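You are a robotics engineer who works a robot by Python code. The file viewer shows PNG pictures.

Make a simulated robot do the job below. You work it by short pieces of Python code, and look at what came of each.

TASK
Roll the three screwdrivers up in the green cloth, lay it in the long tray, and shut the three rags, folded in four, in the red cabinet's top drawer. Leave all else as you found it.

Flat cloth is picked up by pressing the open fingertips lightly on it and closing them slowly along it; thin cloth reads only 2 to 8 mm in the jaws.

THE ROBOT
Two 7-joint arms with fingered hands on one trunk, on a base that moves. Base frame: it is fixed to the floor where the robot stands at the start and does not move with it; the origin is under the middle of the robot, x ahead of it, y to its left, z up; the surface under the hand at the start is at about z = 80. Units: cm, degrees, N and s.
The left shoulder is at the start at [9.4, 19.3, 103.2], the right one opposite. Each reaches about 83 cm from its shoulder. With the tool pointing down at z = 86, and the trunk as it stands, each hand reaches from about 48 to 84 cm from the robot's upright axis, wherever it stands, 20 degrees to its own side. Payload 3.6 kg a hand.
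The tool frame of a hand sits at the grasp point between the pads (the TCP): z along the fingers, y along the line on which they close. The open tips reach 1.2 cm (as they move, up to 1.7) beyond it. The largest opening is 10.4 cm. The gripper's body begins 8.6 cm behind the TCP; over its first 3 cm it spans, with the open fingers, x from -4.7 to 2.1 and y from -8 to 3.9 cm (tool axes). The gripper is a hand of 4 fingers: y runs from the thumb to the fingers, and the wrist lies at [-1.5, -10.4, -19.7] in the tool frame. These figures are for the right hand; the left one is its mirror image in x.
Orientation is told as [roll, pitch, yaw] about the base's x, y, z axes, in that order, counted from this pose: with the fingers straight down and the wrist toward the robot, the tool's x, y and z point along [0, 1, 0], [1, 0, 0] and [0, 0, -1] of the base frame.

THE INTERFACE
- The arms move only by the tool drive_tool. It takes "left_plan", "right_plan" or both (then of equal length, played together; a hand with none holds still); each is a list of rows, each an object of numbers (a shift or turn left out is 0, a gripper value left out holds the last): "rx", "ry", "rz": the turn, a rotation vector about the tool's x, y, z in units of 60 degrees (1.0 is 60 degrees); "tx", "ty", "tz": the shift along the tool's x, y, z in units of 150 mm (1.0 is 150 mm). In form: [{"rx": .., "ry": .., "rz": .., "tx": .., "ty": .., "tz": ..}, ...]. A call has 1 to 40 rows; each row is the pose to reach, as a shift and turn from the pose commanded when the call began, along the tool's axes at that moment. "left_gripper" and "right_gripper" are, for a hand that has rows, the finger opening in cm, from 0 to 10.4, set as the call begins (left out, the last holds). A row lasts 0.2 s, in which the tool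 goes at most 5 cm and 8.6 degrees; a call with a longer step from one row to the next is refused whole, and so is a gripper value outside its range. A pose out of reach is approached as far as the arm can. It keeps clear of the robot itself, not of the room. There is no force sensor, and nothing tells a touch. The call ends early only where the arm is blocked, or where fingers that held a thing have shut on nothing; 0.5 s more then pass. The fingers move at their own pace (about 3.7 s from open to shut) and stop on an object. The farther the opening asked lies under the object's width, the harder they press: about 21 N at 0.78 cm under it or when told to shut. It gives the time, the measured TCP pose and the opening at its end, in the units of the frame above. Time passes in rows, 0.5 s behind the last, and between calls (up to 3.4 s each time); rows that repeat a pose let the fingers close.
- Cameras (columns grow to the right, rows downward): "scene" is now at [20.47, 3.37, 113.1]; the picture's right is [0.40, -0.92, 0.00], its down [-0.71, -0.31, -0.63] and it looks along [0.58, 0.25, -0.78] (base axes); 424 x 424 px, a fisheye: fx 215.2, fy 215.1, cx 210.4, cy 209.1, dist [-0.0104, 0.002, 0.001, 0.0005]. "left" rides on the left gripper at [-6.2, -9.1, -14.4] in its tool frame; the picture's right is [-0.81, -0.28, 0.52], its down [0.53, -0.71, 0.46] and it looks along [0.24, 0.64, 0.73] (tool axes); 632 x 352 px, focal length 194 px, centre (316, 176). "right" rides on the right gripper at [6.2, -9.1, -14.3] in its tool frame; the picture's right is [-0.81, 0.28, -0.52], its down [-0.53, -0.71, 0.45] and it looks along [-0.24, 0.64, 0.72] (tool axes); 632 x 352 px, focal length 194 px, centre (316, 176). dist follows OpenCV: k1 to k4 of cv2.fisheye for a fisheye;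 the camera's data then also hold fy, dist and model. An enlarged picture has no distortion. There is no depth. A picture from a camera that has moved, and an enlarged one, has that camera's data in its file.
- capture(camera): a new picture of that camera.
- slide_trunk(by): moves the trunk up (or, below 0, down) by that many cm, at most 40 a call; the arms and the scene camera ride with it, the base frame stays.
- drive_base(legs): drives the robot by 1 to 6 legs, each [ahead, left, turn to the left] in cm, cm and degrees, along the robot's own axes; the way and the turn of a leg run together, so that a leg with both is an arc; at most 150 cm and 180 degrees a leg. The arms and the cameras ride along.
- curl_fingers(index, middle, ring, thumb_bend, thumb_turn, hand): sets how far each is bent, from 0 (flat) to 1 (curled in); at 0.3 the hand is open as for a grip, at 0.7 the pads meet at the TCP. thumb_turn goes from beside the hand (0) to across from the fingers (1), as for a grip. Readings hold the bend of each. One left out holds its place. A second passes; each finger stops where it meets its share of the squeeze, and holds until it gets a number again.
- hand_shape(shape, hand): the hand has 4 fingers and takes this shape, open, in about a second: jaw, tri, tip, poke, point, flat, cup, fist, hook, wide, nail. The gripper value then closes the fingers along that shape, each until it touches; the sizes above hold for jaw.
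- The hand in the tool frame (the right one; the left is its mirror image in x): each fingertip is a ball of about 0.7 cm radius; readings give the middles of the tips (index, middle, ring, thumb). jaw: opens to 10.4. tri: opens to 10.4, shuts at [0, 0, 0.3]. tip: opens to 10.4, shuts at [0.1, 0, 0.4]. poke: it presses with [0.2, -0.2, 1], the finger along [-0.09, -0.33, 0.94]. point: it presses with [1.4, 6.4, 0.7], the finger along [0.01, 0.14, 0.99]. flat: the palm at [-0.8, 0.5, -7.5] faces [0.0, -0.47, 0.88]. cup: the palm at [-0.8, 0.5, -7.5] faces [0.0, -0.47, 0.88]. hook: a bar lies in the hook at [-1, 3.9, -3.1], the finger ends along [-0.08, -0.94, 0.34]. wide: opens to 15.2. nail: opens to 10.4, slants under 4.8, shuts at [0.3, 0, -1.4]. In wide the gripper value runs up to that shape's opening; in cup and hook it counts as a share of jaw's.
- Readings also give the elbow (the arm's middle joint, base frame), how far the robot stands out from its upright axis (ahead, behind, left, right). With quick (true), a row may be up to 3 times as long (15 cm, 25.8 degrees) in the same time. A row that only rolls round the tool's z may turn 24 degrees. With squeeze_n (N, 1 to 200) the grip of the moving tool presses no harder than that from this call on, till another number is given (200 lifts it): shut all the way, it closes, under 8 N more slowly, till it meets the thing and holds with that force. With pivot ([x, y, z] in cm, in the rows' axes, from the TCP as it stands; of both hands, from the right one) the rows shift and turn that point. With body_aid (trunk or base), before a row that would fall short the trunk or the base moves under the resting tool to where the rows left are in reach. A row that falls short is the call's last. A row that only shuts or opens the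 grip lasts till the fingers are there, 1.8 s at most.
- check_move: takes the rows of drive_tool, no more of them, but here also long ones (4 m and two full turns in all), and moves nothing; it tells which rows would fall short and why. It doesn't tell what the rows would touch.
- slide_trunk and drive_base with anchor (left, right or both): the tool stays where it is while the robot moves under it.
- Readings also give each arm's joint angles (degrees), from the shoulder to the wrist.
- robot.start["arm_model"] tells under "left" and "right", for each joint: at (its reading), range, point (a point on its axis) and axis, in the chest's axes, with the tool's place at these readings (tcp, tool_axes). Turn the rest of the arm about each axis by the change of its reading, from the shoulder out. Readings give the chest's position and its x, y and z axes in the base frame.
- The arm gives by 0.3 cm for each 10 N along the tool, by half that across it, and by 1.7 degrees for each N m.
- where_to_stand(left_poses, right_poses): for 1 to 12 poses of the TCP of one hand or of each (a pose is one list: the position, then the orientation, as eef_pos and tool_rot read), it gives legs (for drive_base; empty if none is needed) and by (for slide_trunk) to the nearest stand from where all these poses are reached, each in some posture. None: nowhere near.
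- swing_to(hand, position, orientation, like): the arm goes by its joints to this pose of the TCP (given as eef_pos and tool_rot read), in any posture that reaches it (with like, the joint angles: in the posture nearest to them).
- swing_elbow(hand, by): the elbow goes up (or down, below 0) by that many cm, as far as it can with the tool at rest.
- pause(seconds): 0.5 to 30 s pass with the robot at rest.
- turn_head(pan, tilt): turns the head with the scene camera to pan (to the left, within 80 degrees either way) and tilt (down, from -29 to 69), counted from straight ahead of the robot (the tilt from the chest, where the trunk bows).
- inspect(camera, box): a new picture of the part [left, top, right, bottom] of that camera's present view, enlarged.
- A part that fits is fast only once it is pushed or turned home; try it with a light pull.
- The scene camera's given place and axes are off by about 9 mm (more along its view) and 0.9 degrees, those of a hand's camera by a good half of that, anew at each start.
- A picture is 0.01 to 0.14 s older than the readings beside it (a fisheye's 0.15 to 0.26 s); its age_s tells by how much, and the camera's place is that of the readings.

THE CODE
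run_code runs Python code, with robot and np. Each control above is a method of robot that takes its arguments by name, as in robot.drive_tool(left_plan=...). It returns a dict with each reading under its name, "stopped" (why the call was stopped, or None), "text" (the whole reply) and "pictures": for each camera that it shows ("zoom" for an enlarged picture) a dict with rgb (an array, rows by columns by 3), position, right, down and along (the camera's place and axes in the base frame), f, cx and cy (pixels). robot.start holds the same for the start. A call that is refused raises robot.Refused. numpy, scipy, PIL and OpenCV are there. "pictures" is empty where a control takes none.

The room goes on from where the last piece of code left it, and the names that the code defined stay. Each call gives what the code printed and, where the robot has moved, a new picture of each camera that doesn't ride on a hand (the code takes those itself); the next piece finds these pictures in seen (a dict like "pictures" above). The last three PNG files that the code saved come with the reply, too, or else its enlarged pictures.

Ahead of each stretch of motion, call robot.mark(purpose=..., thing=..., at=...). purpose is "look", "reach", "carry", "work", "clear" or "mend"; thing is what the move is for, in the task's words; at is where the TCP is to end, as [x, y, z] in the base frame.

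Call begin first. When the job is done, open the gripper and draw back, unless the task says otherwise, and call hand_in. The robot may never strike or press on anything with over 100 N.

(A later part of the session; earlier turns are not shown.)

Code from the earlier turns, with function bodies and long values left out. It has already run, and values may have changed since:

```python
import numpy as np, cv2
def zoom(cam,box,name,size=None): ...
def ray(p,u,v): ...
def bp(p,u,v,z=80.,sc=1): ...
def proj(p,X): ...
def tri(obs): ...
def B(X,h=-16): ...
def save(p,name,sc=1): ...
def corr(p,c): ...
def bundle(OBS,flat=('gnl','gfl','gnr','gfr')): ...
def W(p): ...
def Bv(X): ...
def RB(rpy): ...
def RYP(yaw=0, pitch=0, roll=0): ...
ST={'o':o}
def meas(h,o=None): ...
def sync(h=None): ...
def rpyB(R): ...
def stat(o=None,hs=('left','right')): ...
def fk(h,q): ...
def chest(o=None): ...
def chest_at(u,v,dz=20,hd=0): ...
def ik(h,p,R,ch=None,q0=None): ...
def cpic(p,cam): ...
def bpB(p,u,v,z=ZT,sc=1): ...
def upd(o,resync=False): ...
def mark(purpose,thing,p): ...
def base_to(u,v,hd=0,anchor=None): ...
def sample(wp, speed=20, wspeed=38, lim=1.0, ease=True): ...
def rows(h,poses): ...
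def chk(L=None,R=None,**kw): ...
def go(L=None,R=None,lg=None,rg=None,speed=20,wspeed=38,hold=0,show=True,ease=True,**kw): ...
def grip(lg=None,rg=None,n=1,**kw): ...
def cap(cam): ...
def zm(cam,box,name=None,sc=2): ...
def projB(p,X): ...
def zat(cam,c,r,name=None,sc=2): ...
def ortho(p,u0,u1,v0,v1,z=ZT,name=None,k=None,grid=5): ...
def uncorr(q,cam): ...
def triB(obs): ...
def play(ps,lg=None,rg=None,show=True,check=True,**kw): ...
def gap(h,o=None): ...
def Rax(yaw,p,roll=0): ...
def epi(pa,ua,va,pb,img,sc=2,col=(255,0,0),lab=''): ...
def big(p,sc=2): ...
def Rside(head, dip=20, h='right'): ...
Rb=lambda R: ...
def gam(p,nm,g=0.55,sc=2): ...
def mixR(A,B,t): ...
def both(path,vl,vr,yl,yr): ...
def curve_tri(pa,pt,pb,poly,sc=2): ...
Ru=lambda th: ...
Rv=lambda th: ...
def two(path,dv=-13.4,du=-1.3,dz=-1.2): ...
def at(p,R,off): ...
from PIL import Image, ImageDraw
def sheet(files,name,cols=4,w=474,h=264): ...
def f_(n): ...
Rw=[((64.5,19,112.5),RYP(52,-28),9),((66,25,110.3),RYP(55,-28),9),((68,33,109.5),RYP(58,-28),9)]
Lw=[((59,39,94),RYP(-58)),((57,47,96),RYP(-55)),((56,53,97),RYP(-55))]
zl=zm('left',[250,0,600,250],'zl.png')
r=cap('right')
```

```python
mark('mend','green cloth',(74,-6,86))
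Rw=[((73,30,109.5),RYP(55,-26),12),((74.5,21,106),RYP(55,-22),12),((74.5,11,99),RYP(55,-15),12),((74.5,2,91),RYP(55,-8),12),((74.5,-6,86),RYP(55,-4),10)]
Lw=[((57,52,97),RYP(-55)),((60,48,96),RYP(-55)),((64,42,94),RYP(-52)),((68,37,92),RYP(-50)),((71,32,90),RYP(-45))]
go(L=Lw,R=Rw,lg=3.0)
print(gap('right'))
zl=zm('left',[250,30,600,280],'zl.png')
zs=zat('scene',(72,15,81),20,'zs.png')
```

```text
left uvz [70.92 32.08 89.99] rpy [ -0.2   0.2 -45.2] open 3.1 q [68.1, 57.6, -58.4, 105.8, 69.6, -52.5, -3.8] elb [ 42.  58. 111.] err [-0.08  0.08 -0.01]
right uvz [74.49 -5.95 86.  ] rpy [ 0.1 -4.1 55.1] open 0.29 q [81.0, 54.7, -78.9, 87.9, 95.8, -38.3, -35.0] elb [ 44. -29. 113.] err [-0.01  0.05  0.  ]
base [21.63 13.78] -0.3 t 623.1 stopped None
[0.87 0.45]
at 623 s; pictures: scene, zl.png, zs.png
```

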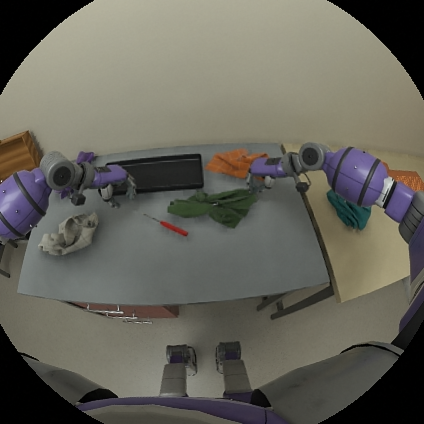

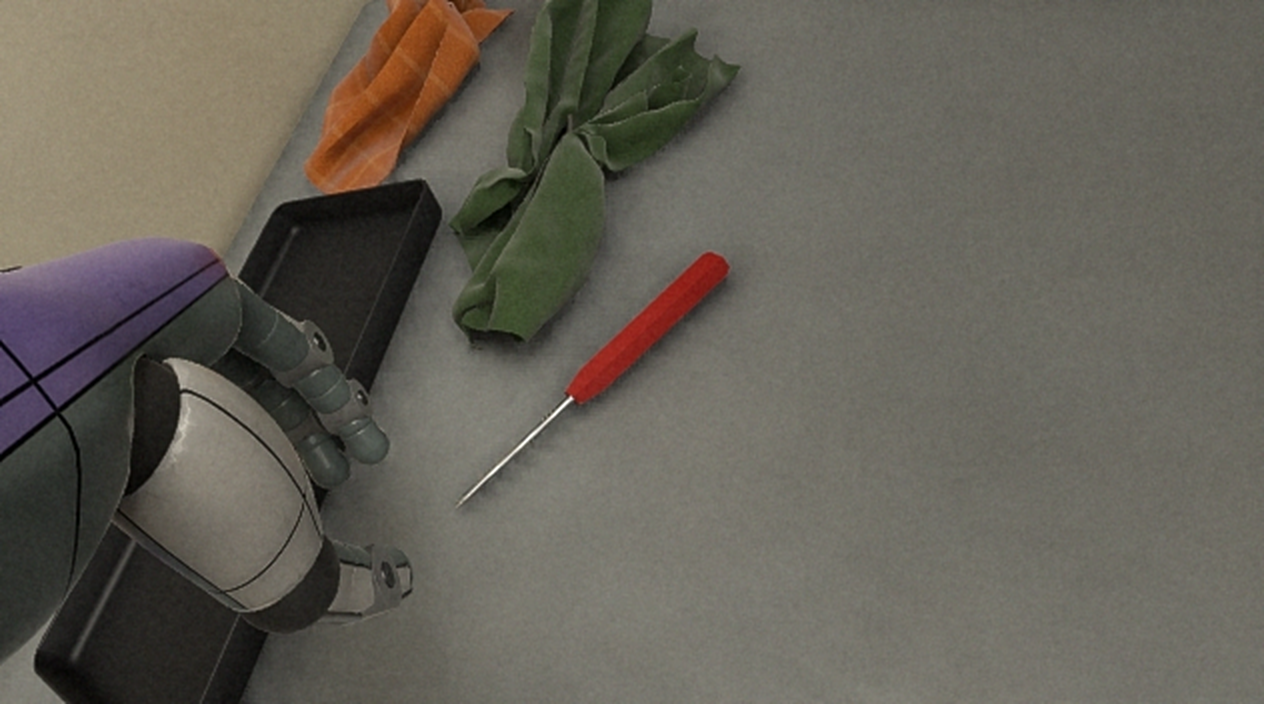

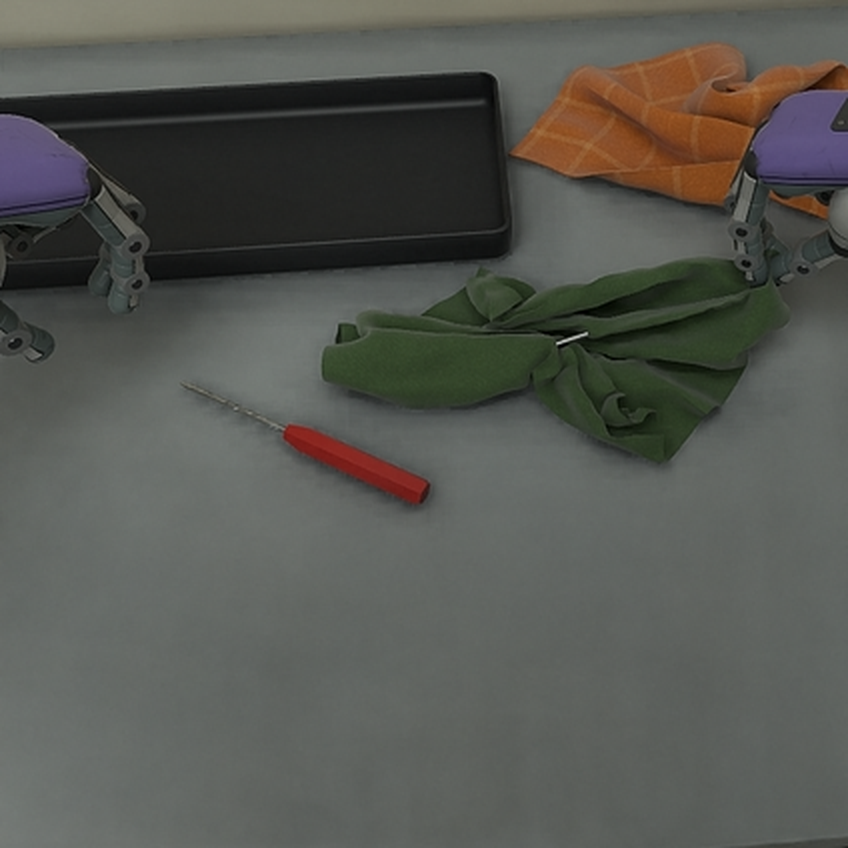

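```python
zl2=zat('left',(73,17,81),5.5,'zl.png'); gam(zl2,'zl.png',0.7)
zr2=zat('right',(72,9,81),8,'zr.png'); gam(zr2,'zr.png',0.7)
ortho(zs,60,82,-8,30,z=81,name='o1.png',grid=2)
```

```text
at 623 s; pictures: zl.png, zr.png, o1.png
```

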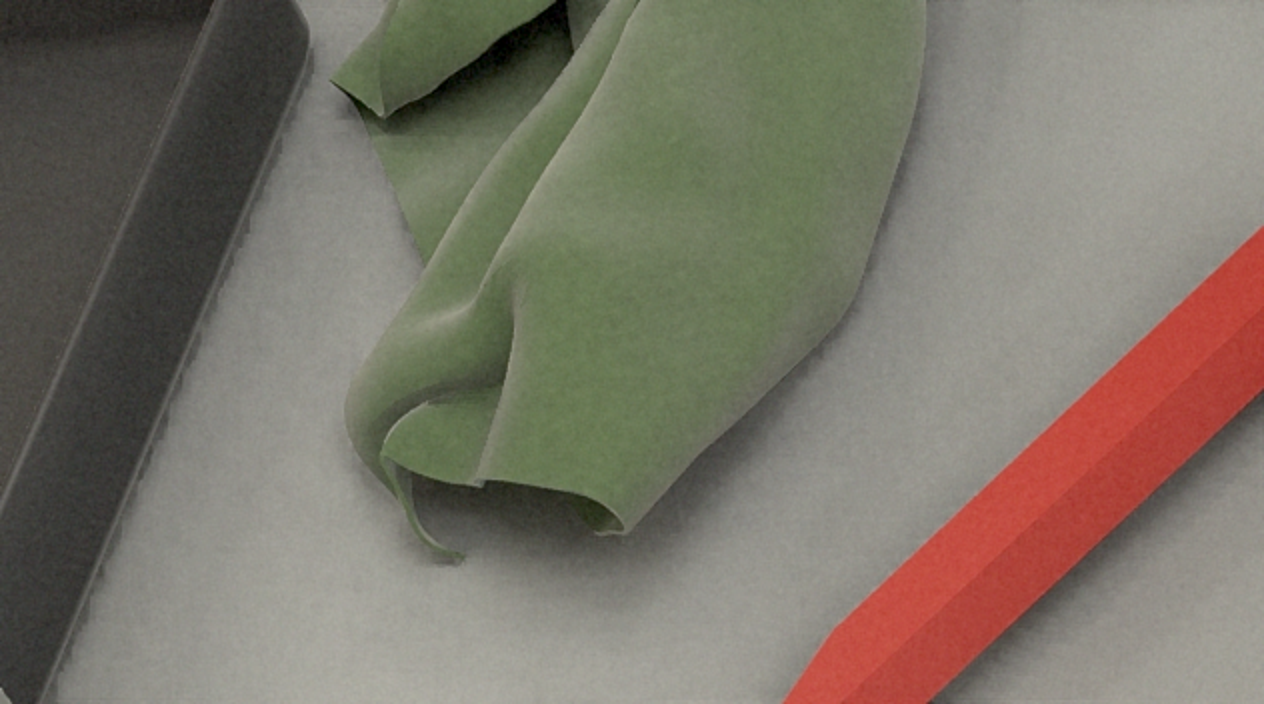

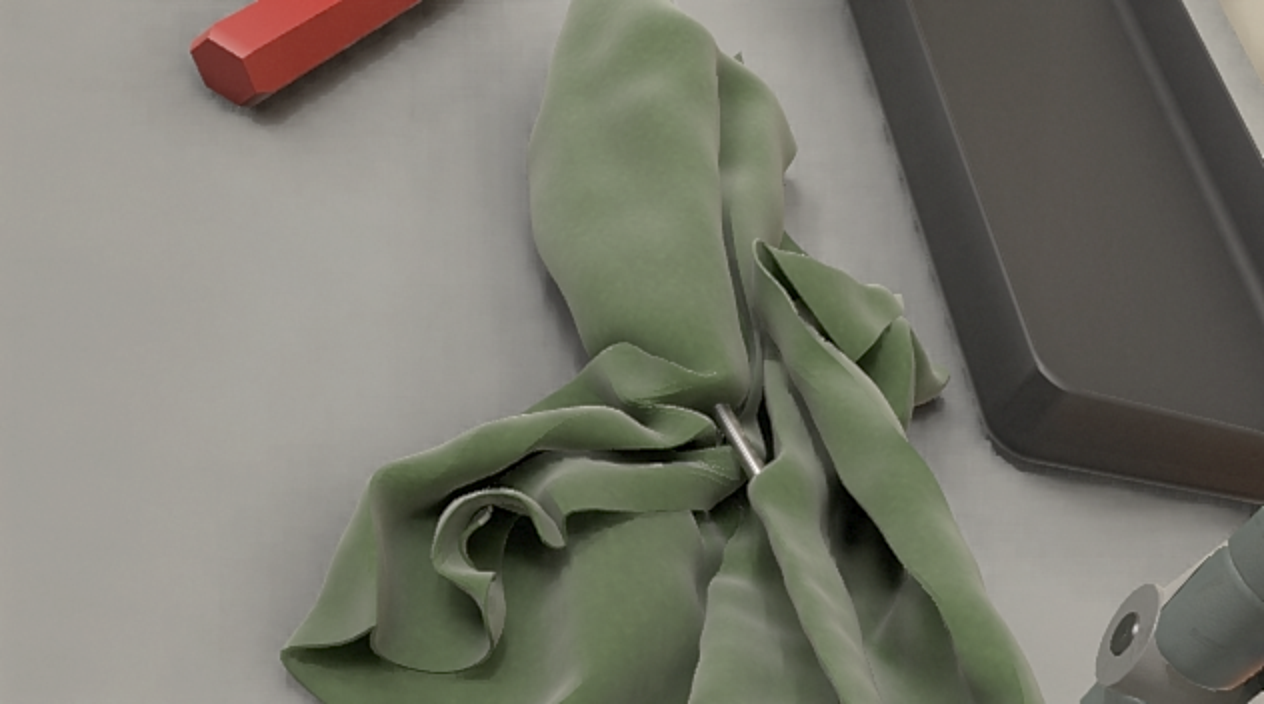

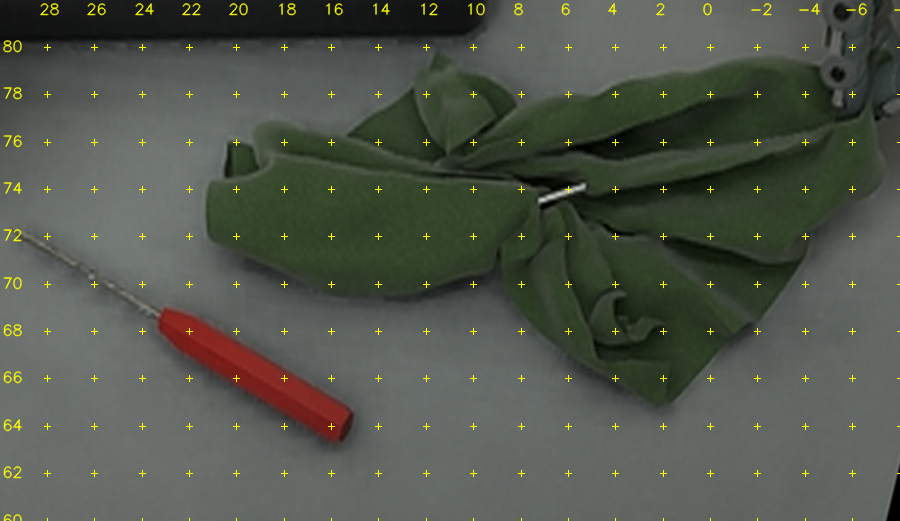

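```python
zs2=zat('scene',(73,18,81),5,'zs.png'); gam(zs2,'zs.png',0.6)
for px in [(385,458),(465,560),(480,485),(625,530),(348,405),(428,402),(515,280)]:
    print(px,[np.round(bpB(zl2,px[0],px[1],z,2),1).tolist() for z in (80.2,81.2,82.2)])
```

```text
(385, 458) [[76.5, 18.6, 80.2], [75.8, 19.3, 81.2], [75.1, 19.9, 82.2]]
(465, 560) [[74.5, 20.3, 80.2], [73.9, 20.9, 81.2], [73.3, 21.5, 82.2]]
(480, 485) [[74.7, 19.0, 80.2], [74.1, 19.7, 81.2], [73.5, 20.3, 82.2]]
(625, 530) [[72.2, 19.7, 80.2], [71.7, 20.3, 81.2], [71.2, 20.9, 82.2]]
(348, 405) [[77.5, 17.6, 80.2], [76.8, 18.3, 81.2], [76.0, 19.0, 82.2]]
(428, 402) [[76.1, 17.5, 80.2], [75.4, 18.3, 81.2], [74.7, 19.0, 82.2]]
(515, 280) [[75.4, 15.2, 80.2], [74.8, 16.0, 81.2], [74.1, 16.8, 82.2]]
at 623 s; pictures: zs.png
```

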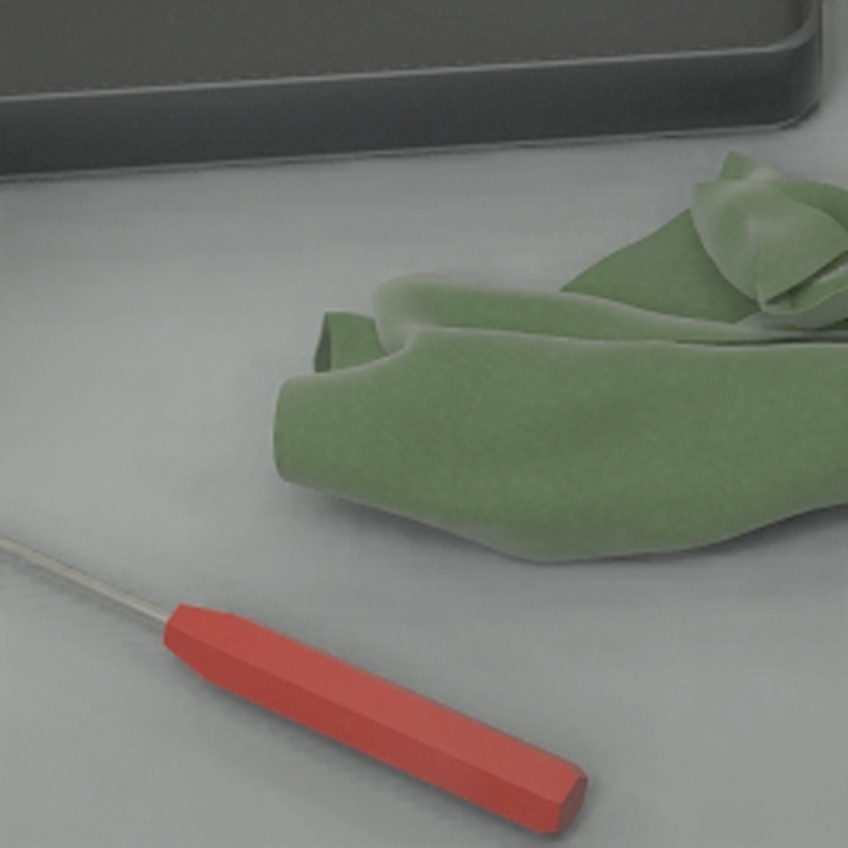

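```python
mark('mend','green cloth',(75,19.3,81.75))
go(L=[((74.5,22,87),RYP(-20),12),((75,19.3,84.5),RYP(-10),8),((75,19.3,81.75),RYP(-10),6)])
grip(lg=0,squeeze_n=15)
print(gap('left'))
go(L=[((74,19.5,85),RYP(-12),8),((70,18.5,87.5),RYP(-20),8)])
print(gap('left'))
zl=zm('left',[250,100,600,350],'zl.png')
zs=zat('scene',(72,12,82),12,'zs.png')
zr2=zat('right',(72,14,82),9,'zr.png')
```

```text
left uvz [74.99 19.37 81.73] rpy [ -0.2  -0.2 -10.1] open 3.1 q [62.5, 27.9, -62.5, 94.6, 20.3, -66.6, 50.4] elb [ 47.  45. 102.] err [-0.01  0.07 -0.02]
base [21.63 13.78] -0.3 t 625.6 stopped None
left uvz [75.   19.37 81.77] rpy [ -0.2  -0.2 -10.1] open 0.0 q [62.5, 28.0, -62.5, 94.6, 20.3, -66.6, 50.4] elb [ 47.  45. 102.] err [-0.    0.07  0.02]
base [21.63 13.78] -0.3 t 628.0 stopped None
[0.72 0.93]
left uvz [69.97 18.55 87.49] rpy [ -0.1  -0.1 -20. ] open 0.0 q [64.4, 34.6, -62.6, 111.8, 27.2, -73.2, 46.3] elb [ 46.  49. 104.] err [-0.03  0.05 -0.01]
base [21.63 13.78] -0.3 t 630.0 stopped None
[0.76 0.78]
at 630 s; pictures: scene, zl.png, zs.png, zr.png
```

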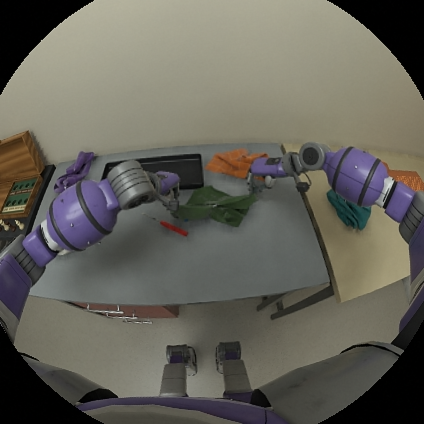

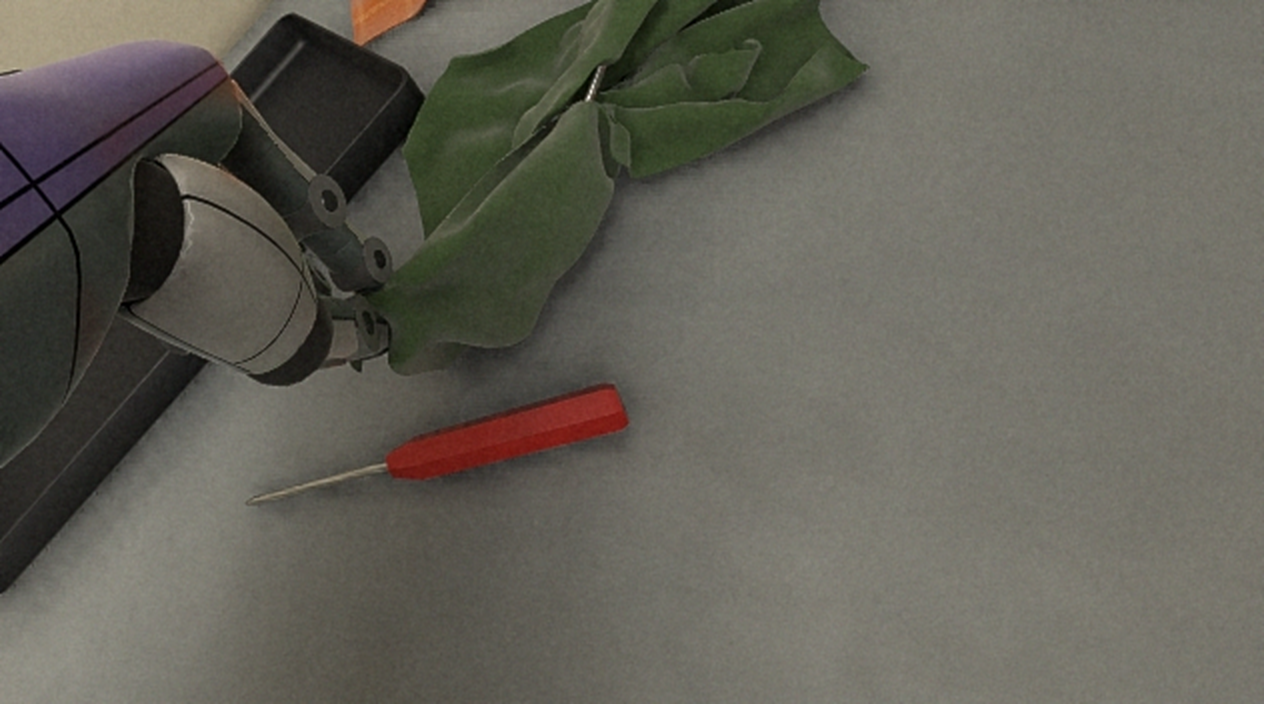

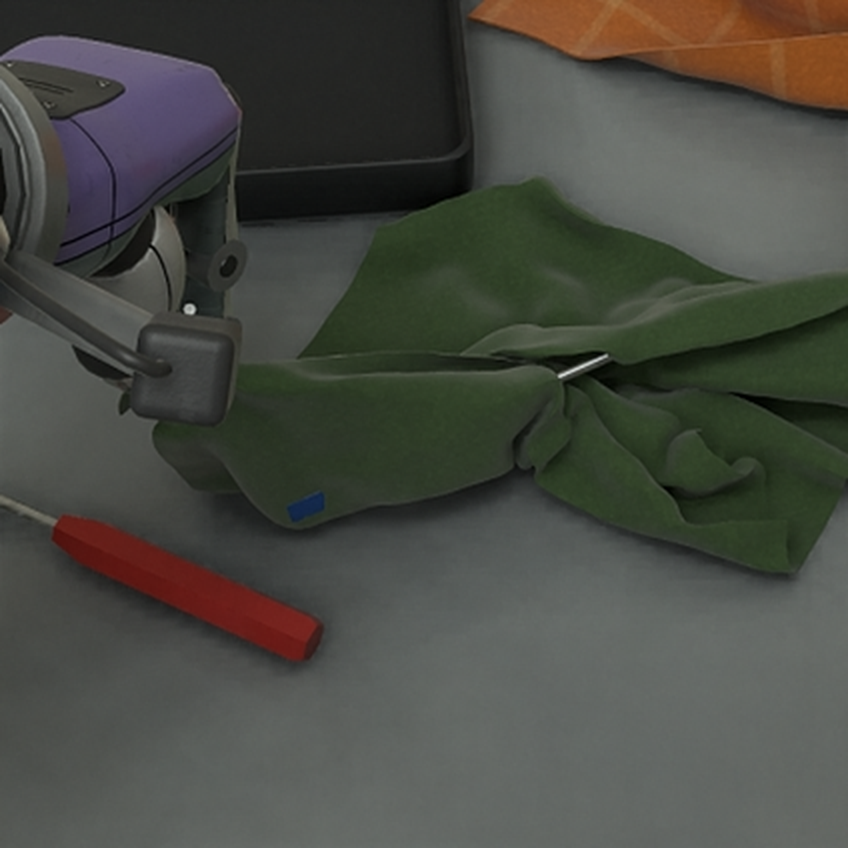

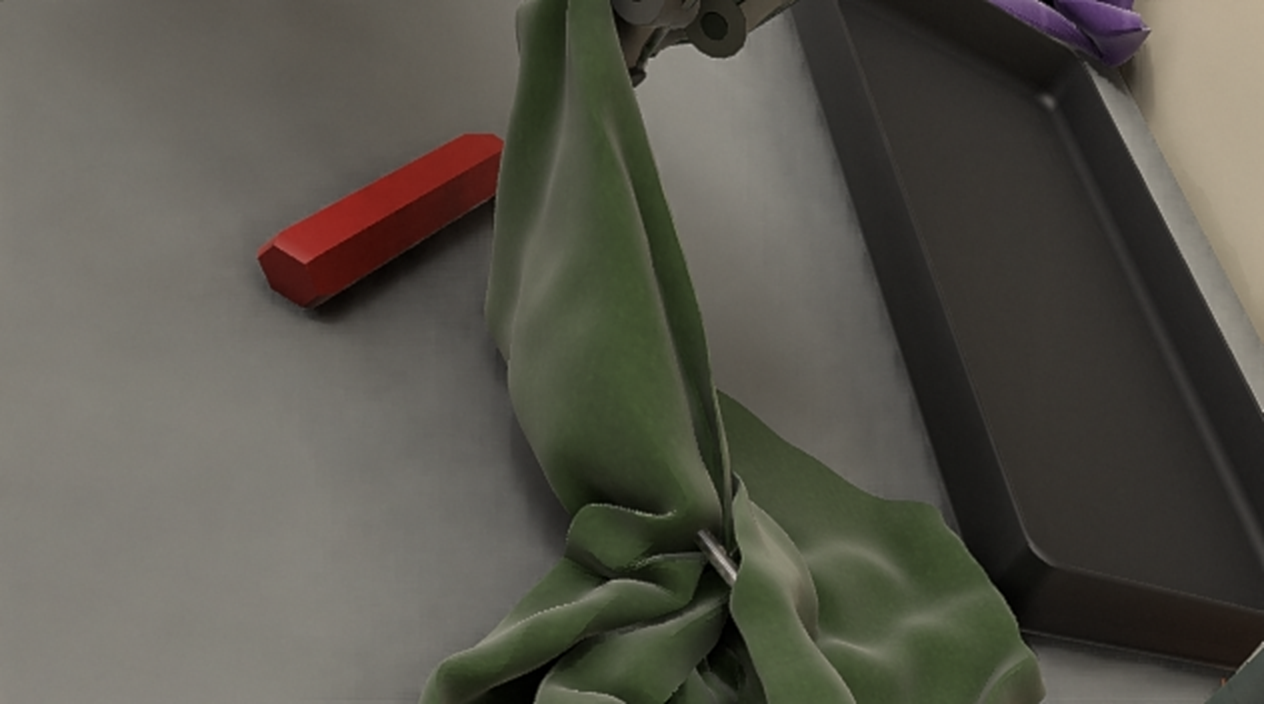

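```python
go(L=[((66,15.5,87.5),RYP(-22),9),((62.5,11.5,85),RYP(-25),9),((61.3,9,82.8),RYP(-25),8)])
print(gap('left'))
zl=zat('left',(68,12,81),10,'zl.png')
zs=zat('scene',(70,10,82),12,'zs.png')
zr2=zat('right',(70,11,82),9,'zr.png')
```

```text
left uvz [61.25  9.01 82.83] rpy [ -0.2   0.2 -24.9] open 0.0 q [57.1, 23.1, -72.6, 114.2, 11.8, -78.3, 53.7] elb [45. 43. 99.] err [-0.05  0.01  0.03]
base [21.63 13.78] -0.3 t 632.6 stopped None
[0.76 0.78]
at 633 s; pictures: scene, zl.png, zs.png, zr.png
```

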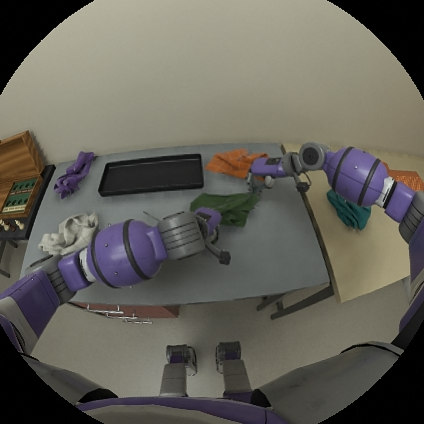

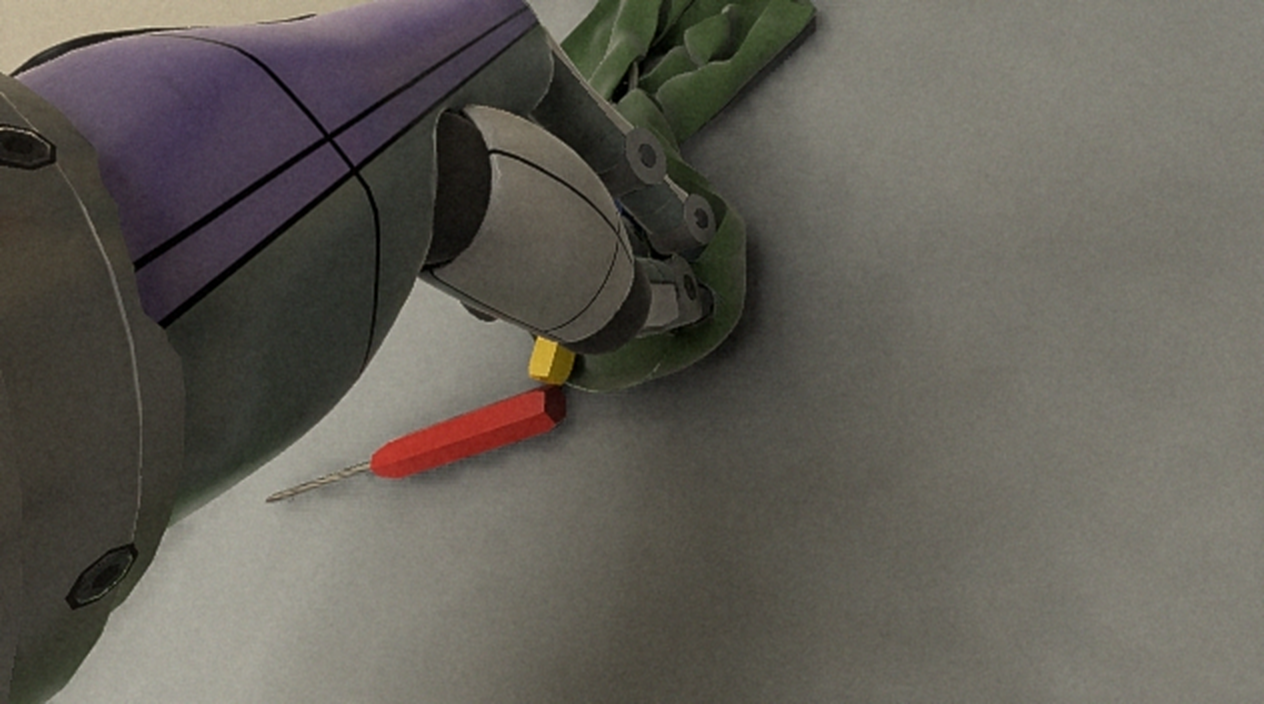

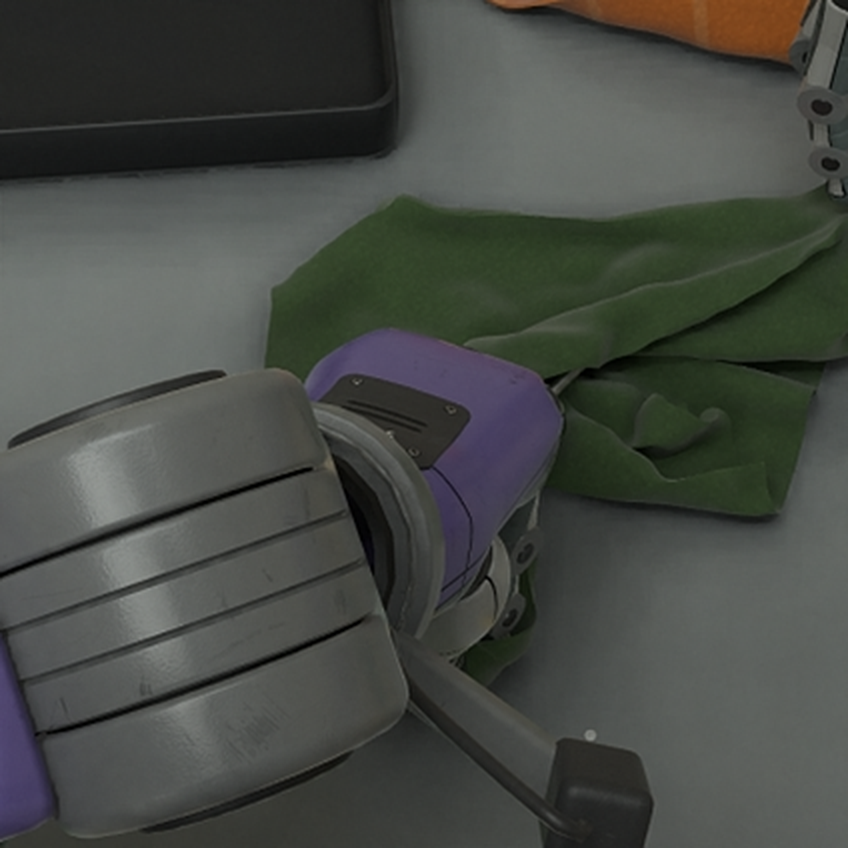

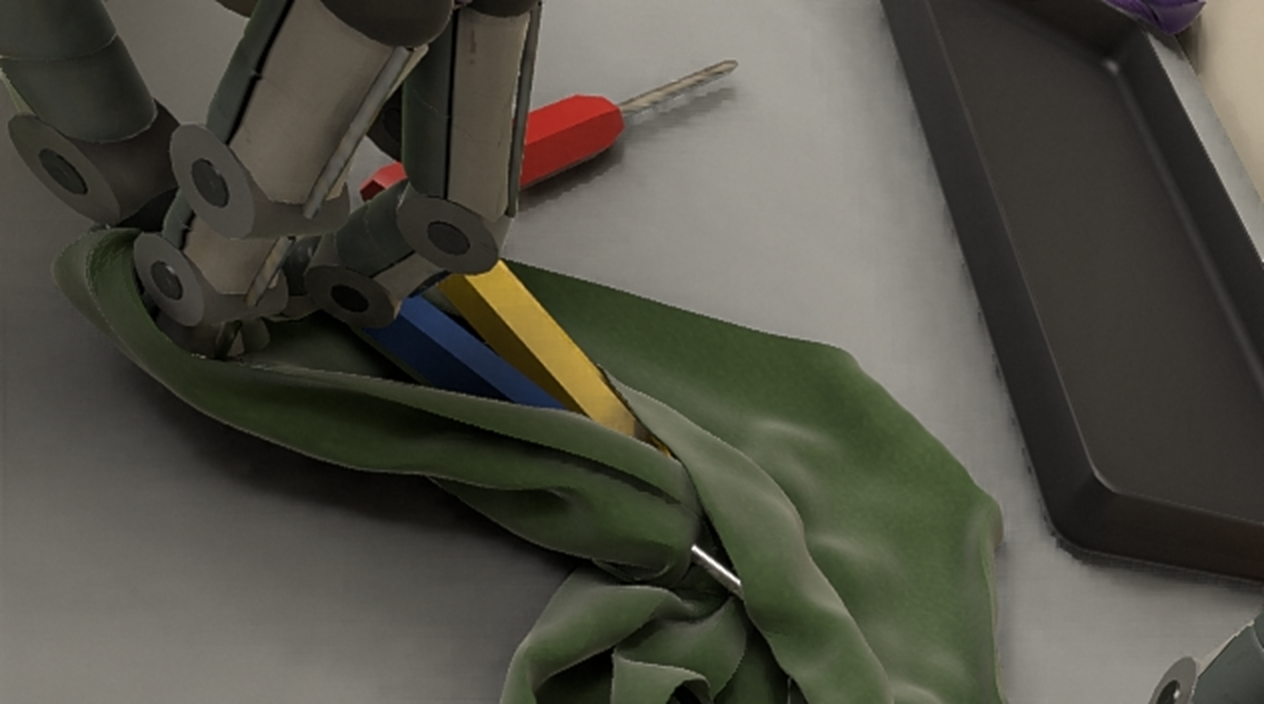

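```python
go(L=[((60.5,0.5,82.3),RYP(-28),9)],R=[((74.5,-11,84.5),RYP(52,-4),9)],show=False)
go(L=[((60.5,0.5,82.3),RYP(-28))],lg=3.0,squeeze_n=200,hold=3,show=False)
go(L=[((60.5,2,87),RYP(-28),12),((63,17,90),RYP(-10))])
upd(robot.hand_shape(shape='nail',hand='left'))
zl=zat('left',(66,9,81),12,'zl.png')
zs=zat('scene',(68,5,82),14,'zs.png')
zr2=zat('right',(68,7,82),9,'zr.png')
```

```text
left uvz [63.  17.1 90.1] rpy [ -0.4  -0.1 -10. ] open 2.81 q [57.9, 31.3, -61.1, 127.6, 16.5, -93.3, 59.7] elb [ 45.  47. 101.] err [-0.   0.1  0.1]
base [21.63 13.78] -0.3 t 638.8 stopped None
at 640 s; pictures: scene, zl.png, zs.png, zr.png
```

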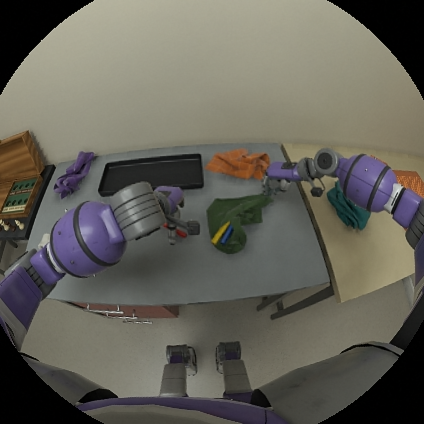

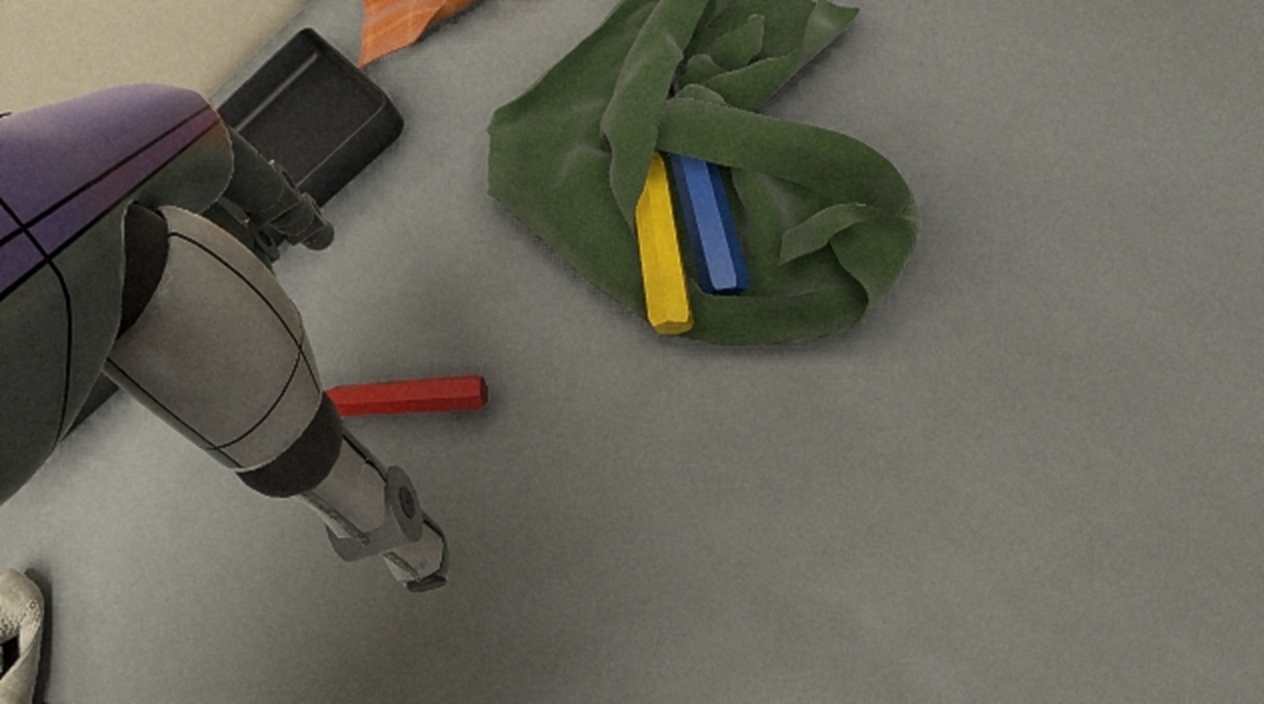

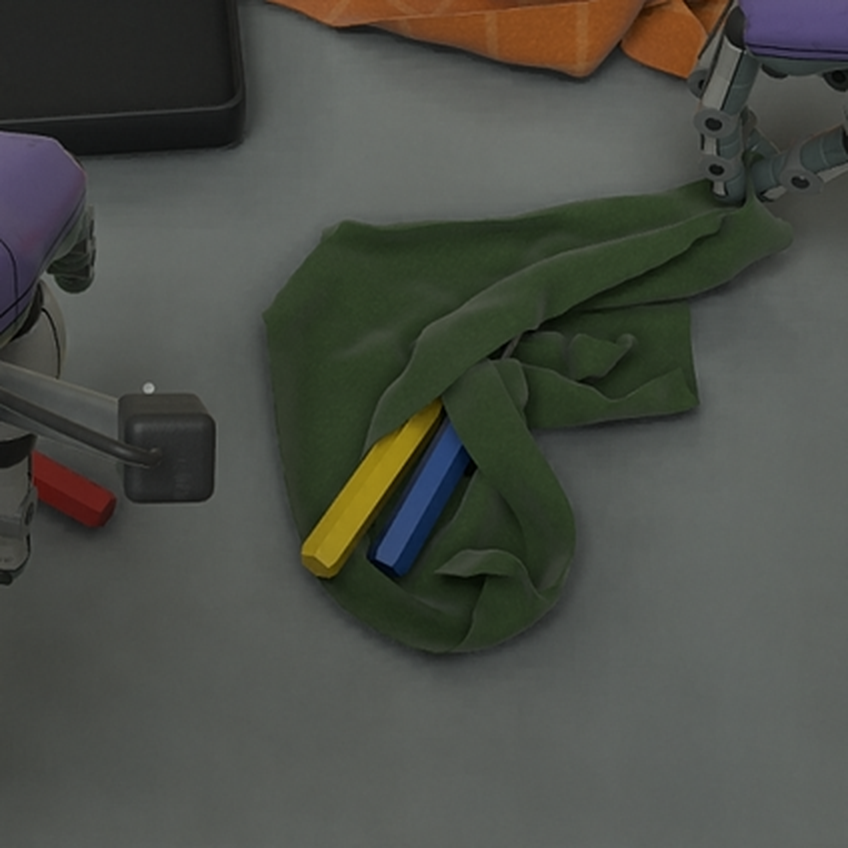

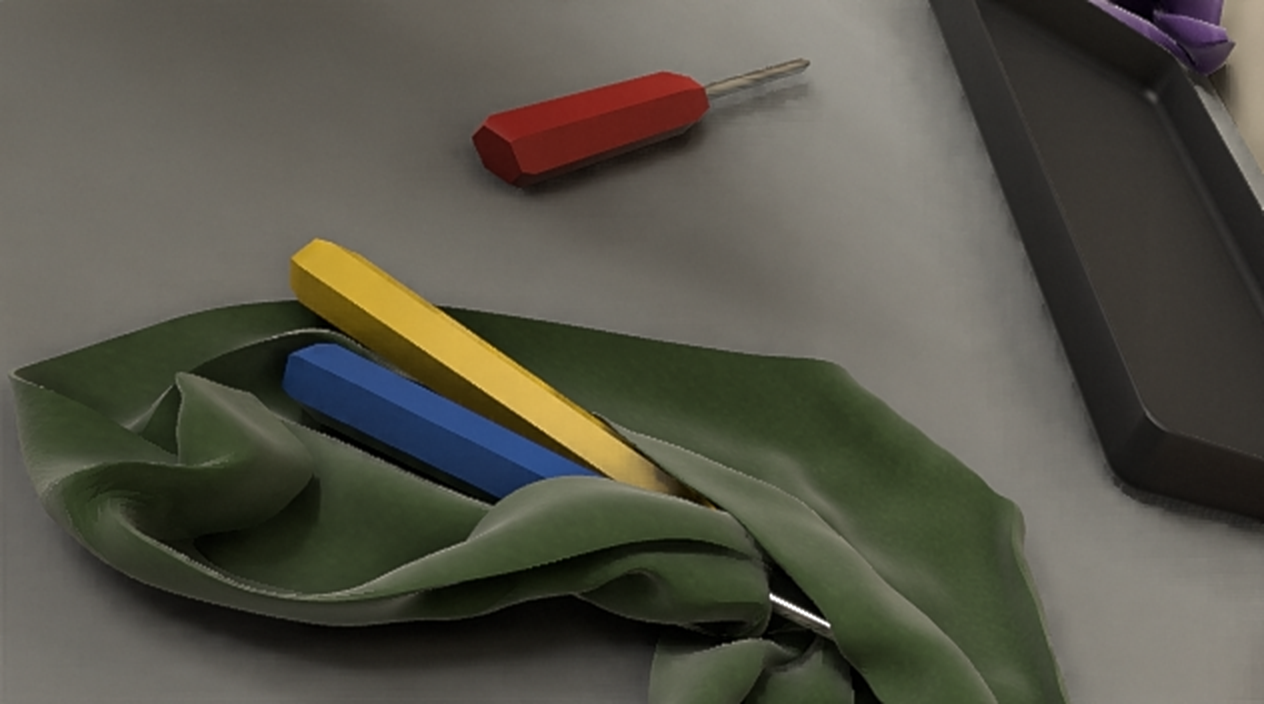

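```python
print('ybutt',triB([(zl,671,322,2),(zs,319,564,2),(zr2,305,263,2)]))
print('bbutt',triB([(zl,726,288,2),(zs,385,563,2),(zr2,300,370,2)]))
# axis points (epipolar on centre lines)
for nm,pt,poly in [('y',(412,435),[(671,322),(648,160)]),('b',(452,455),[(726,288),(694,160)])]:
    print(nm,curve_tri(zs,pt,zl,poly) if True else '')
print(ST['o']['left_fingertips'])
```

```text
ybutt (array([60.44,  7.99, 81.6 ]), [0.22, 0.14, 0.22])
bbutt (array([60.47,  5.52, 81.  ]), [0.17, 0.21, 0.26])
y (array([65.76,  4.08, 81.04]), 0.01)
b (array([64.5 ,  2.78, 81.57]), 0.02)
[[0.01, 5.79, 0.31], [0.8, -0.32, -4.34], [2.56, -0.73, -5.6], [0.0, -5.92, 0.17]]
at 640 s; pictures: none, as the robot has not moved
```

```python
for yw in (20,35,50):
    print(yw); chk(L=[((61.3,7.4,86),RYP(yw)),((61.3,7.4,80),RYP(yw))])
print([ (j.get('range')) for j in robot.start['arm_model']['left']['joints']] if 'joints' in robot.start['arm_model']['left'] else robot.start['arm_model']['left'].keys())
q0=ST['o']['left_joint angles']
for yw in (0,20,35,50):
    print(yw, ik('left',np.array((61.3,7.4,80.)),RYP(yw),chest_at(21.63,13.78,dz=20,hd=0),q0))
```

```text
20
7 rows: every row is in reach
left fingertips at the last pose, as now bent (base frame): [[66.7, -9.3, 79.8], [60.6, -8.9, 84.3], [60.1, -7.3, 85.5], [55.1, -10.2, 79.8]]
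35
9 rows: every row is in reach
left fingertips at the last pose, as now bent (base frame): [[66.4, -7.9, 79.8], [60.4, -9.0, 84.3], [59.5, -7.6, 85.5], [55.4, -11.7, 79.9]]
50
11 rows: every row is in reach
left fingertips at the last pose, as now bent (base frame): [[65.8, -6.5, 79.8], [60.2, -9.2, 84.3], [59.0, -8.1, 85.5], [56.1, -13.0, 79.9]]
dict_keys(['at', 'range', 'point', 'axis', 'slides', 'tcp', 'tool_axes'])
0 (array([ 45.,   9., -66., 105.,  -9., -91.,  65.]), 0.0, array([40., 35., 95.]))
20 (array([  39.,   -1.,  -60.,   99.,  -22., -100.,   74.]), 0.0, array([38., 30., 94.]))
35 (array([  34.,  -10.,  -52.,   92.,  -35., -103.,   78.]), 0.0, array([35., 25., 94.]))
50 (array([  36.,  -15.,  -50.,   85.,  -37., -110.,   90.]), 0.0, array([36., 23., 95.]))
at 640 s; pictures: scene
```

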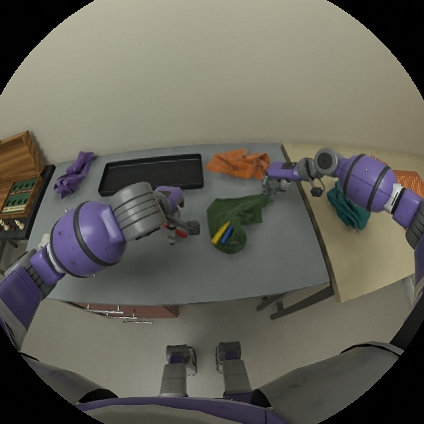

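```python
mark('mend','yellow screwdriver',(61,7.6,80.1))
go(L=[((62,11,88),RYP(25),9),((61.05,7.75,84.5),RYP(48),5),((61.05,7.75,82.4),RYP(50),4)],lg=2.4,hold=1)
def tips(h):
    o=ST['o']; p,R=meas(h)
    return np.array([p+R@np.array(t) for t in o[h+'_fingertips']])
upd(robot.pause(seconds=0.5)) if False else None
print(ST['o']['left_fingertips'], meas('left'))
zl=zat('left',(61,7.5,82),4.5,'zl.png')
zr2=zat('right',(61,7.5,82),5,'zr.png')
```

```text
left uvz [60.99  7.85 82.44] rpy [ 0.   0.1 50. ] open 2.46 q [38.2, -12.8, -52.2, 90.3, -34.2, -115.1, 89.4] elb [37. 24. 95.] err [-0.06  0.1   0.04]
base [21.63 13.78] -0.3 t 643.3 stopped None
[[-0.37, 1.89, -1.33], [0.92, -0.43, -4.68], [2.56, -0.73, -5.6], [-0.22, -1.95, -1.49]] (array([60.99,  7.85, 82.44]), array([[-0.77,  0.64, -0.  ],
       [ 0.64,  0.77, -0.  ],
       [-0.  , -0.  , -1.  ]]))
at 643 s; pictures: scene, zl.png, zr.png
```

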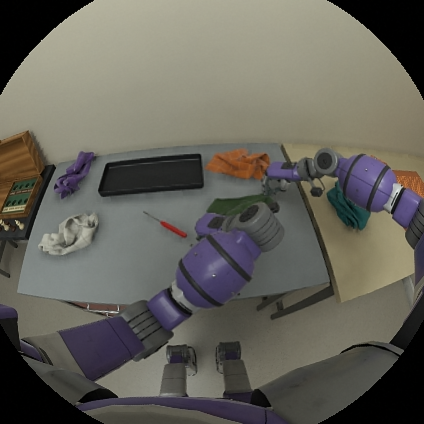

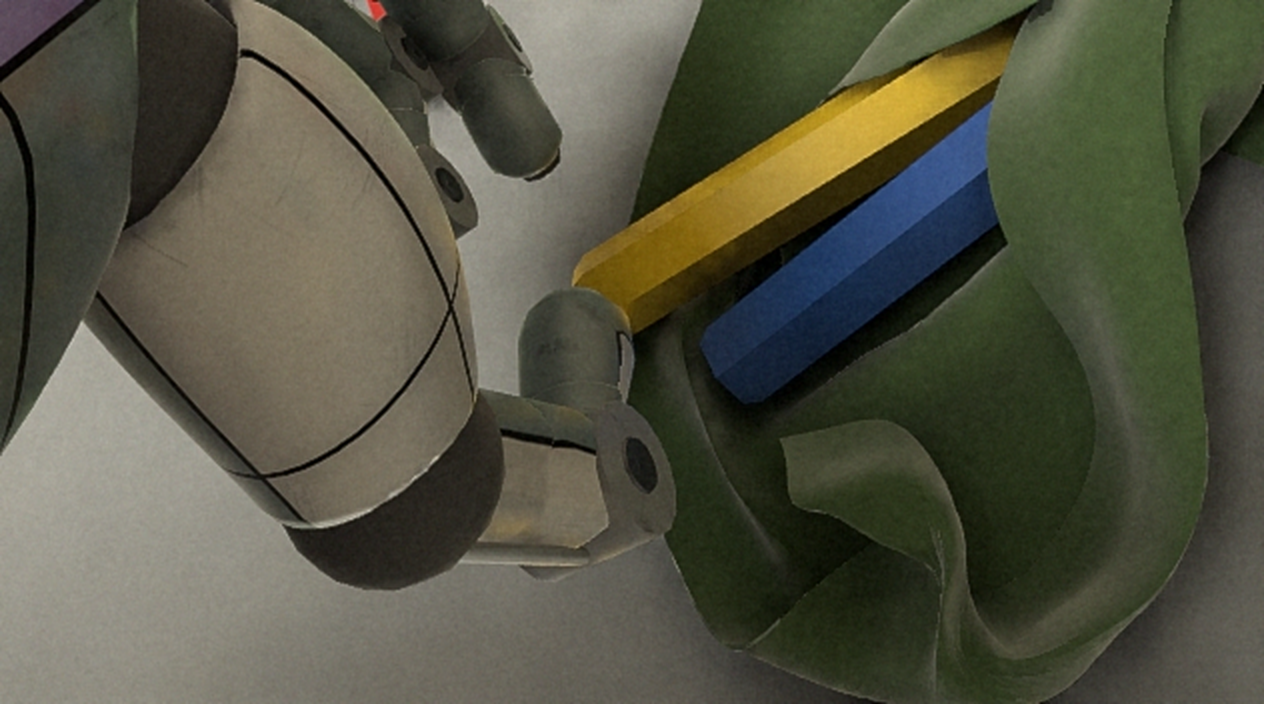

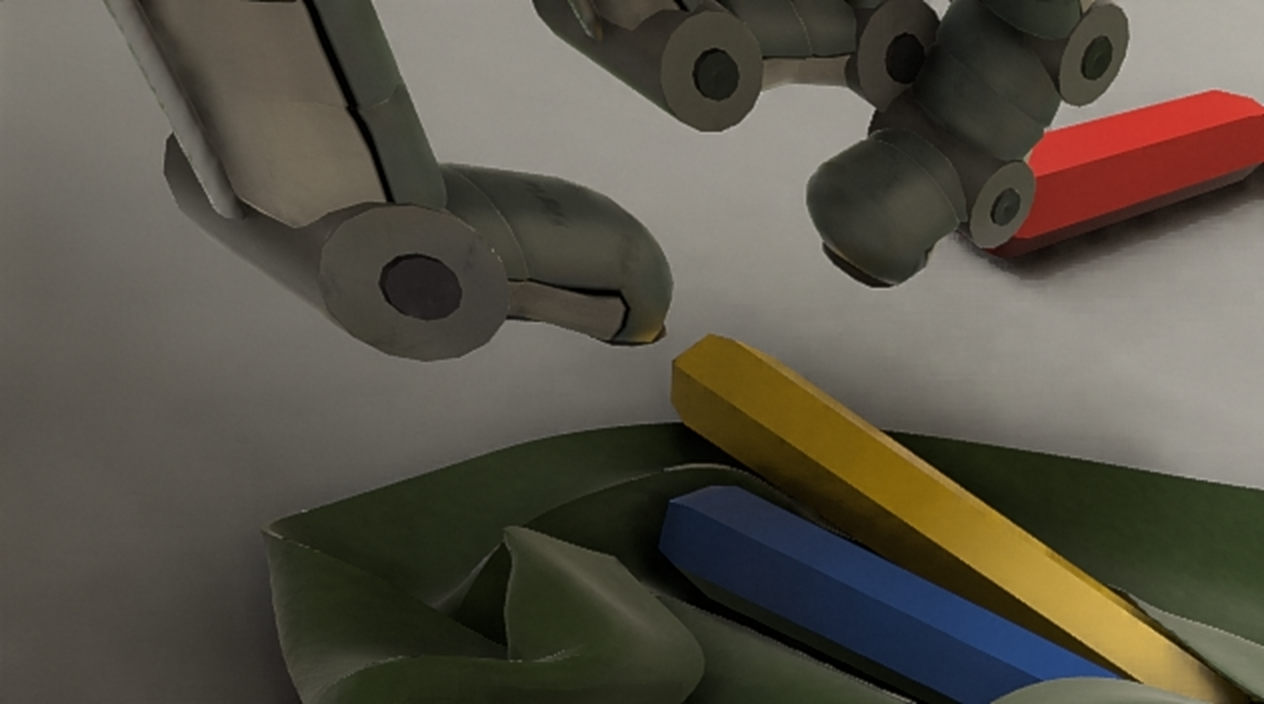

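```python
import cv2
def overlay(pic,pts,name,r=0.7,sc=2,gamma=1.0):
    im=np.array(pic['rgb']).astype(np.float32)/255
    im=(im**gamma*255).astype(np.uint8)
    im=cv2.resize(im,None,fx=sc,fy=sc,interpolation=cv2.INTER_CUBIC)
    cam=Bv(np.array(pic['position']))
    for i,X in enumerate(pts):
        X=np.array(X,float); px=projB(pic,X)[0]*sc
        d=np.linalg.norm(X-cam); rr=int(pic['f']*sc*r/d)
        cv2.circle(im,(int(px[0]),int(px[1])),max(rr,2),(255,0,255),1); cv2.putText(im,str(i),(int(px[0]),int(px[1])),0,0.5,(255,255,255),1)
    Image.fromarray(im).save(name)
T=tips('left'); print(T)
pts=[T[0],T[3],T[0]-[0,0,2.3],T[3]-[0,0,2.3],(60.44,7.99,81.6),(60.47,5.52,81.0)]
overlay(zl,pts,'zl.png'); overlay(zr2,pts,'zr.png')
```

```text
[[62.49  9.06 83.77]
 [60.01  8.11 87.12]
 [58.57  8.94 88.04]
 [59.91  6.21 83.93]]
at 643 s; pictures: zl.png, zr.png
```

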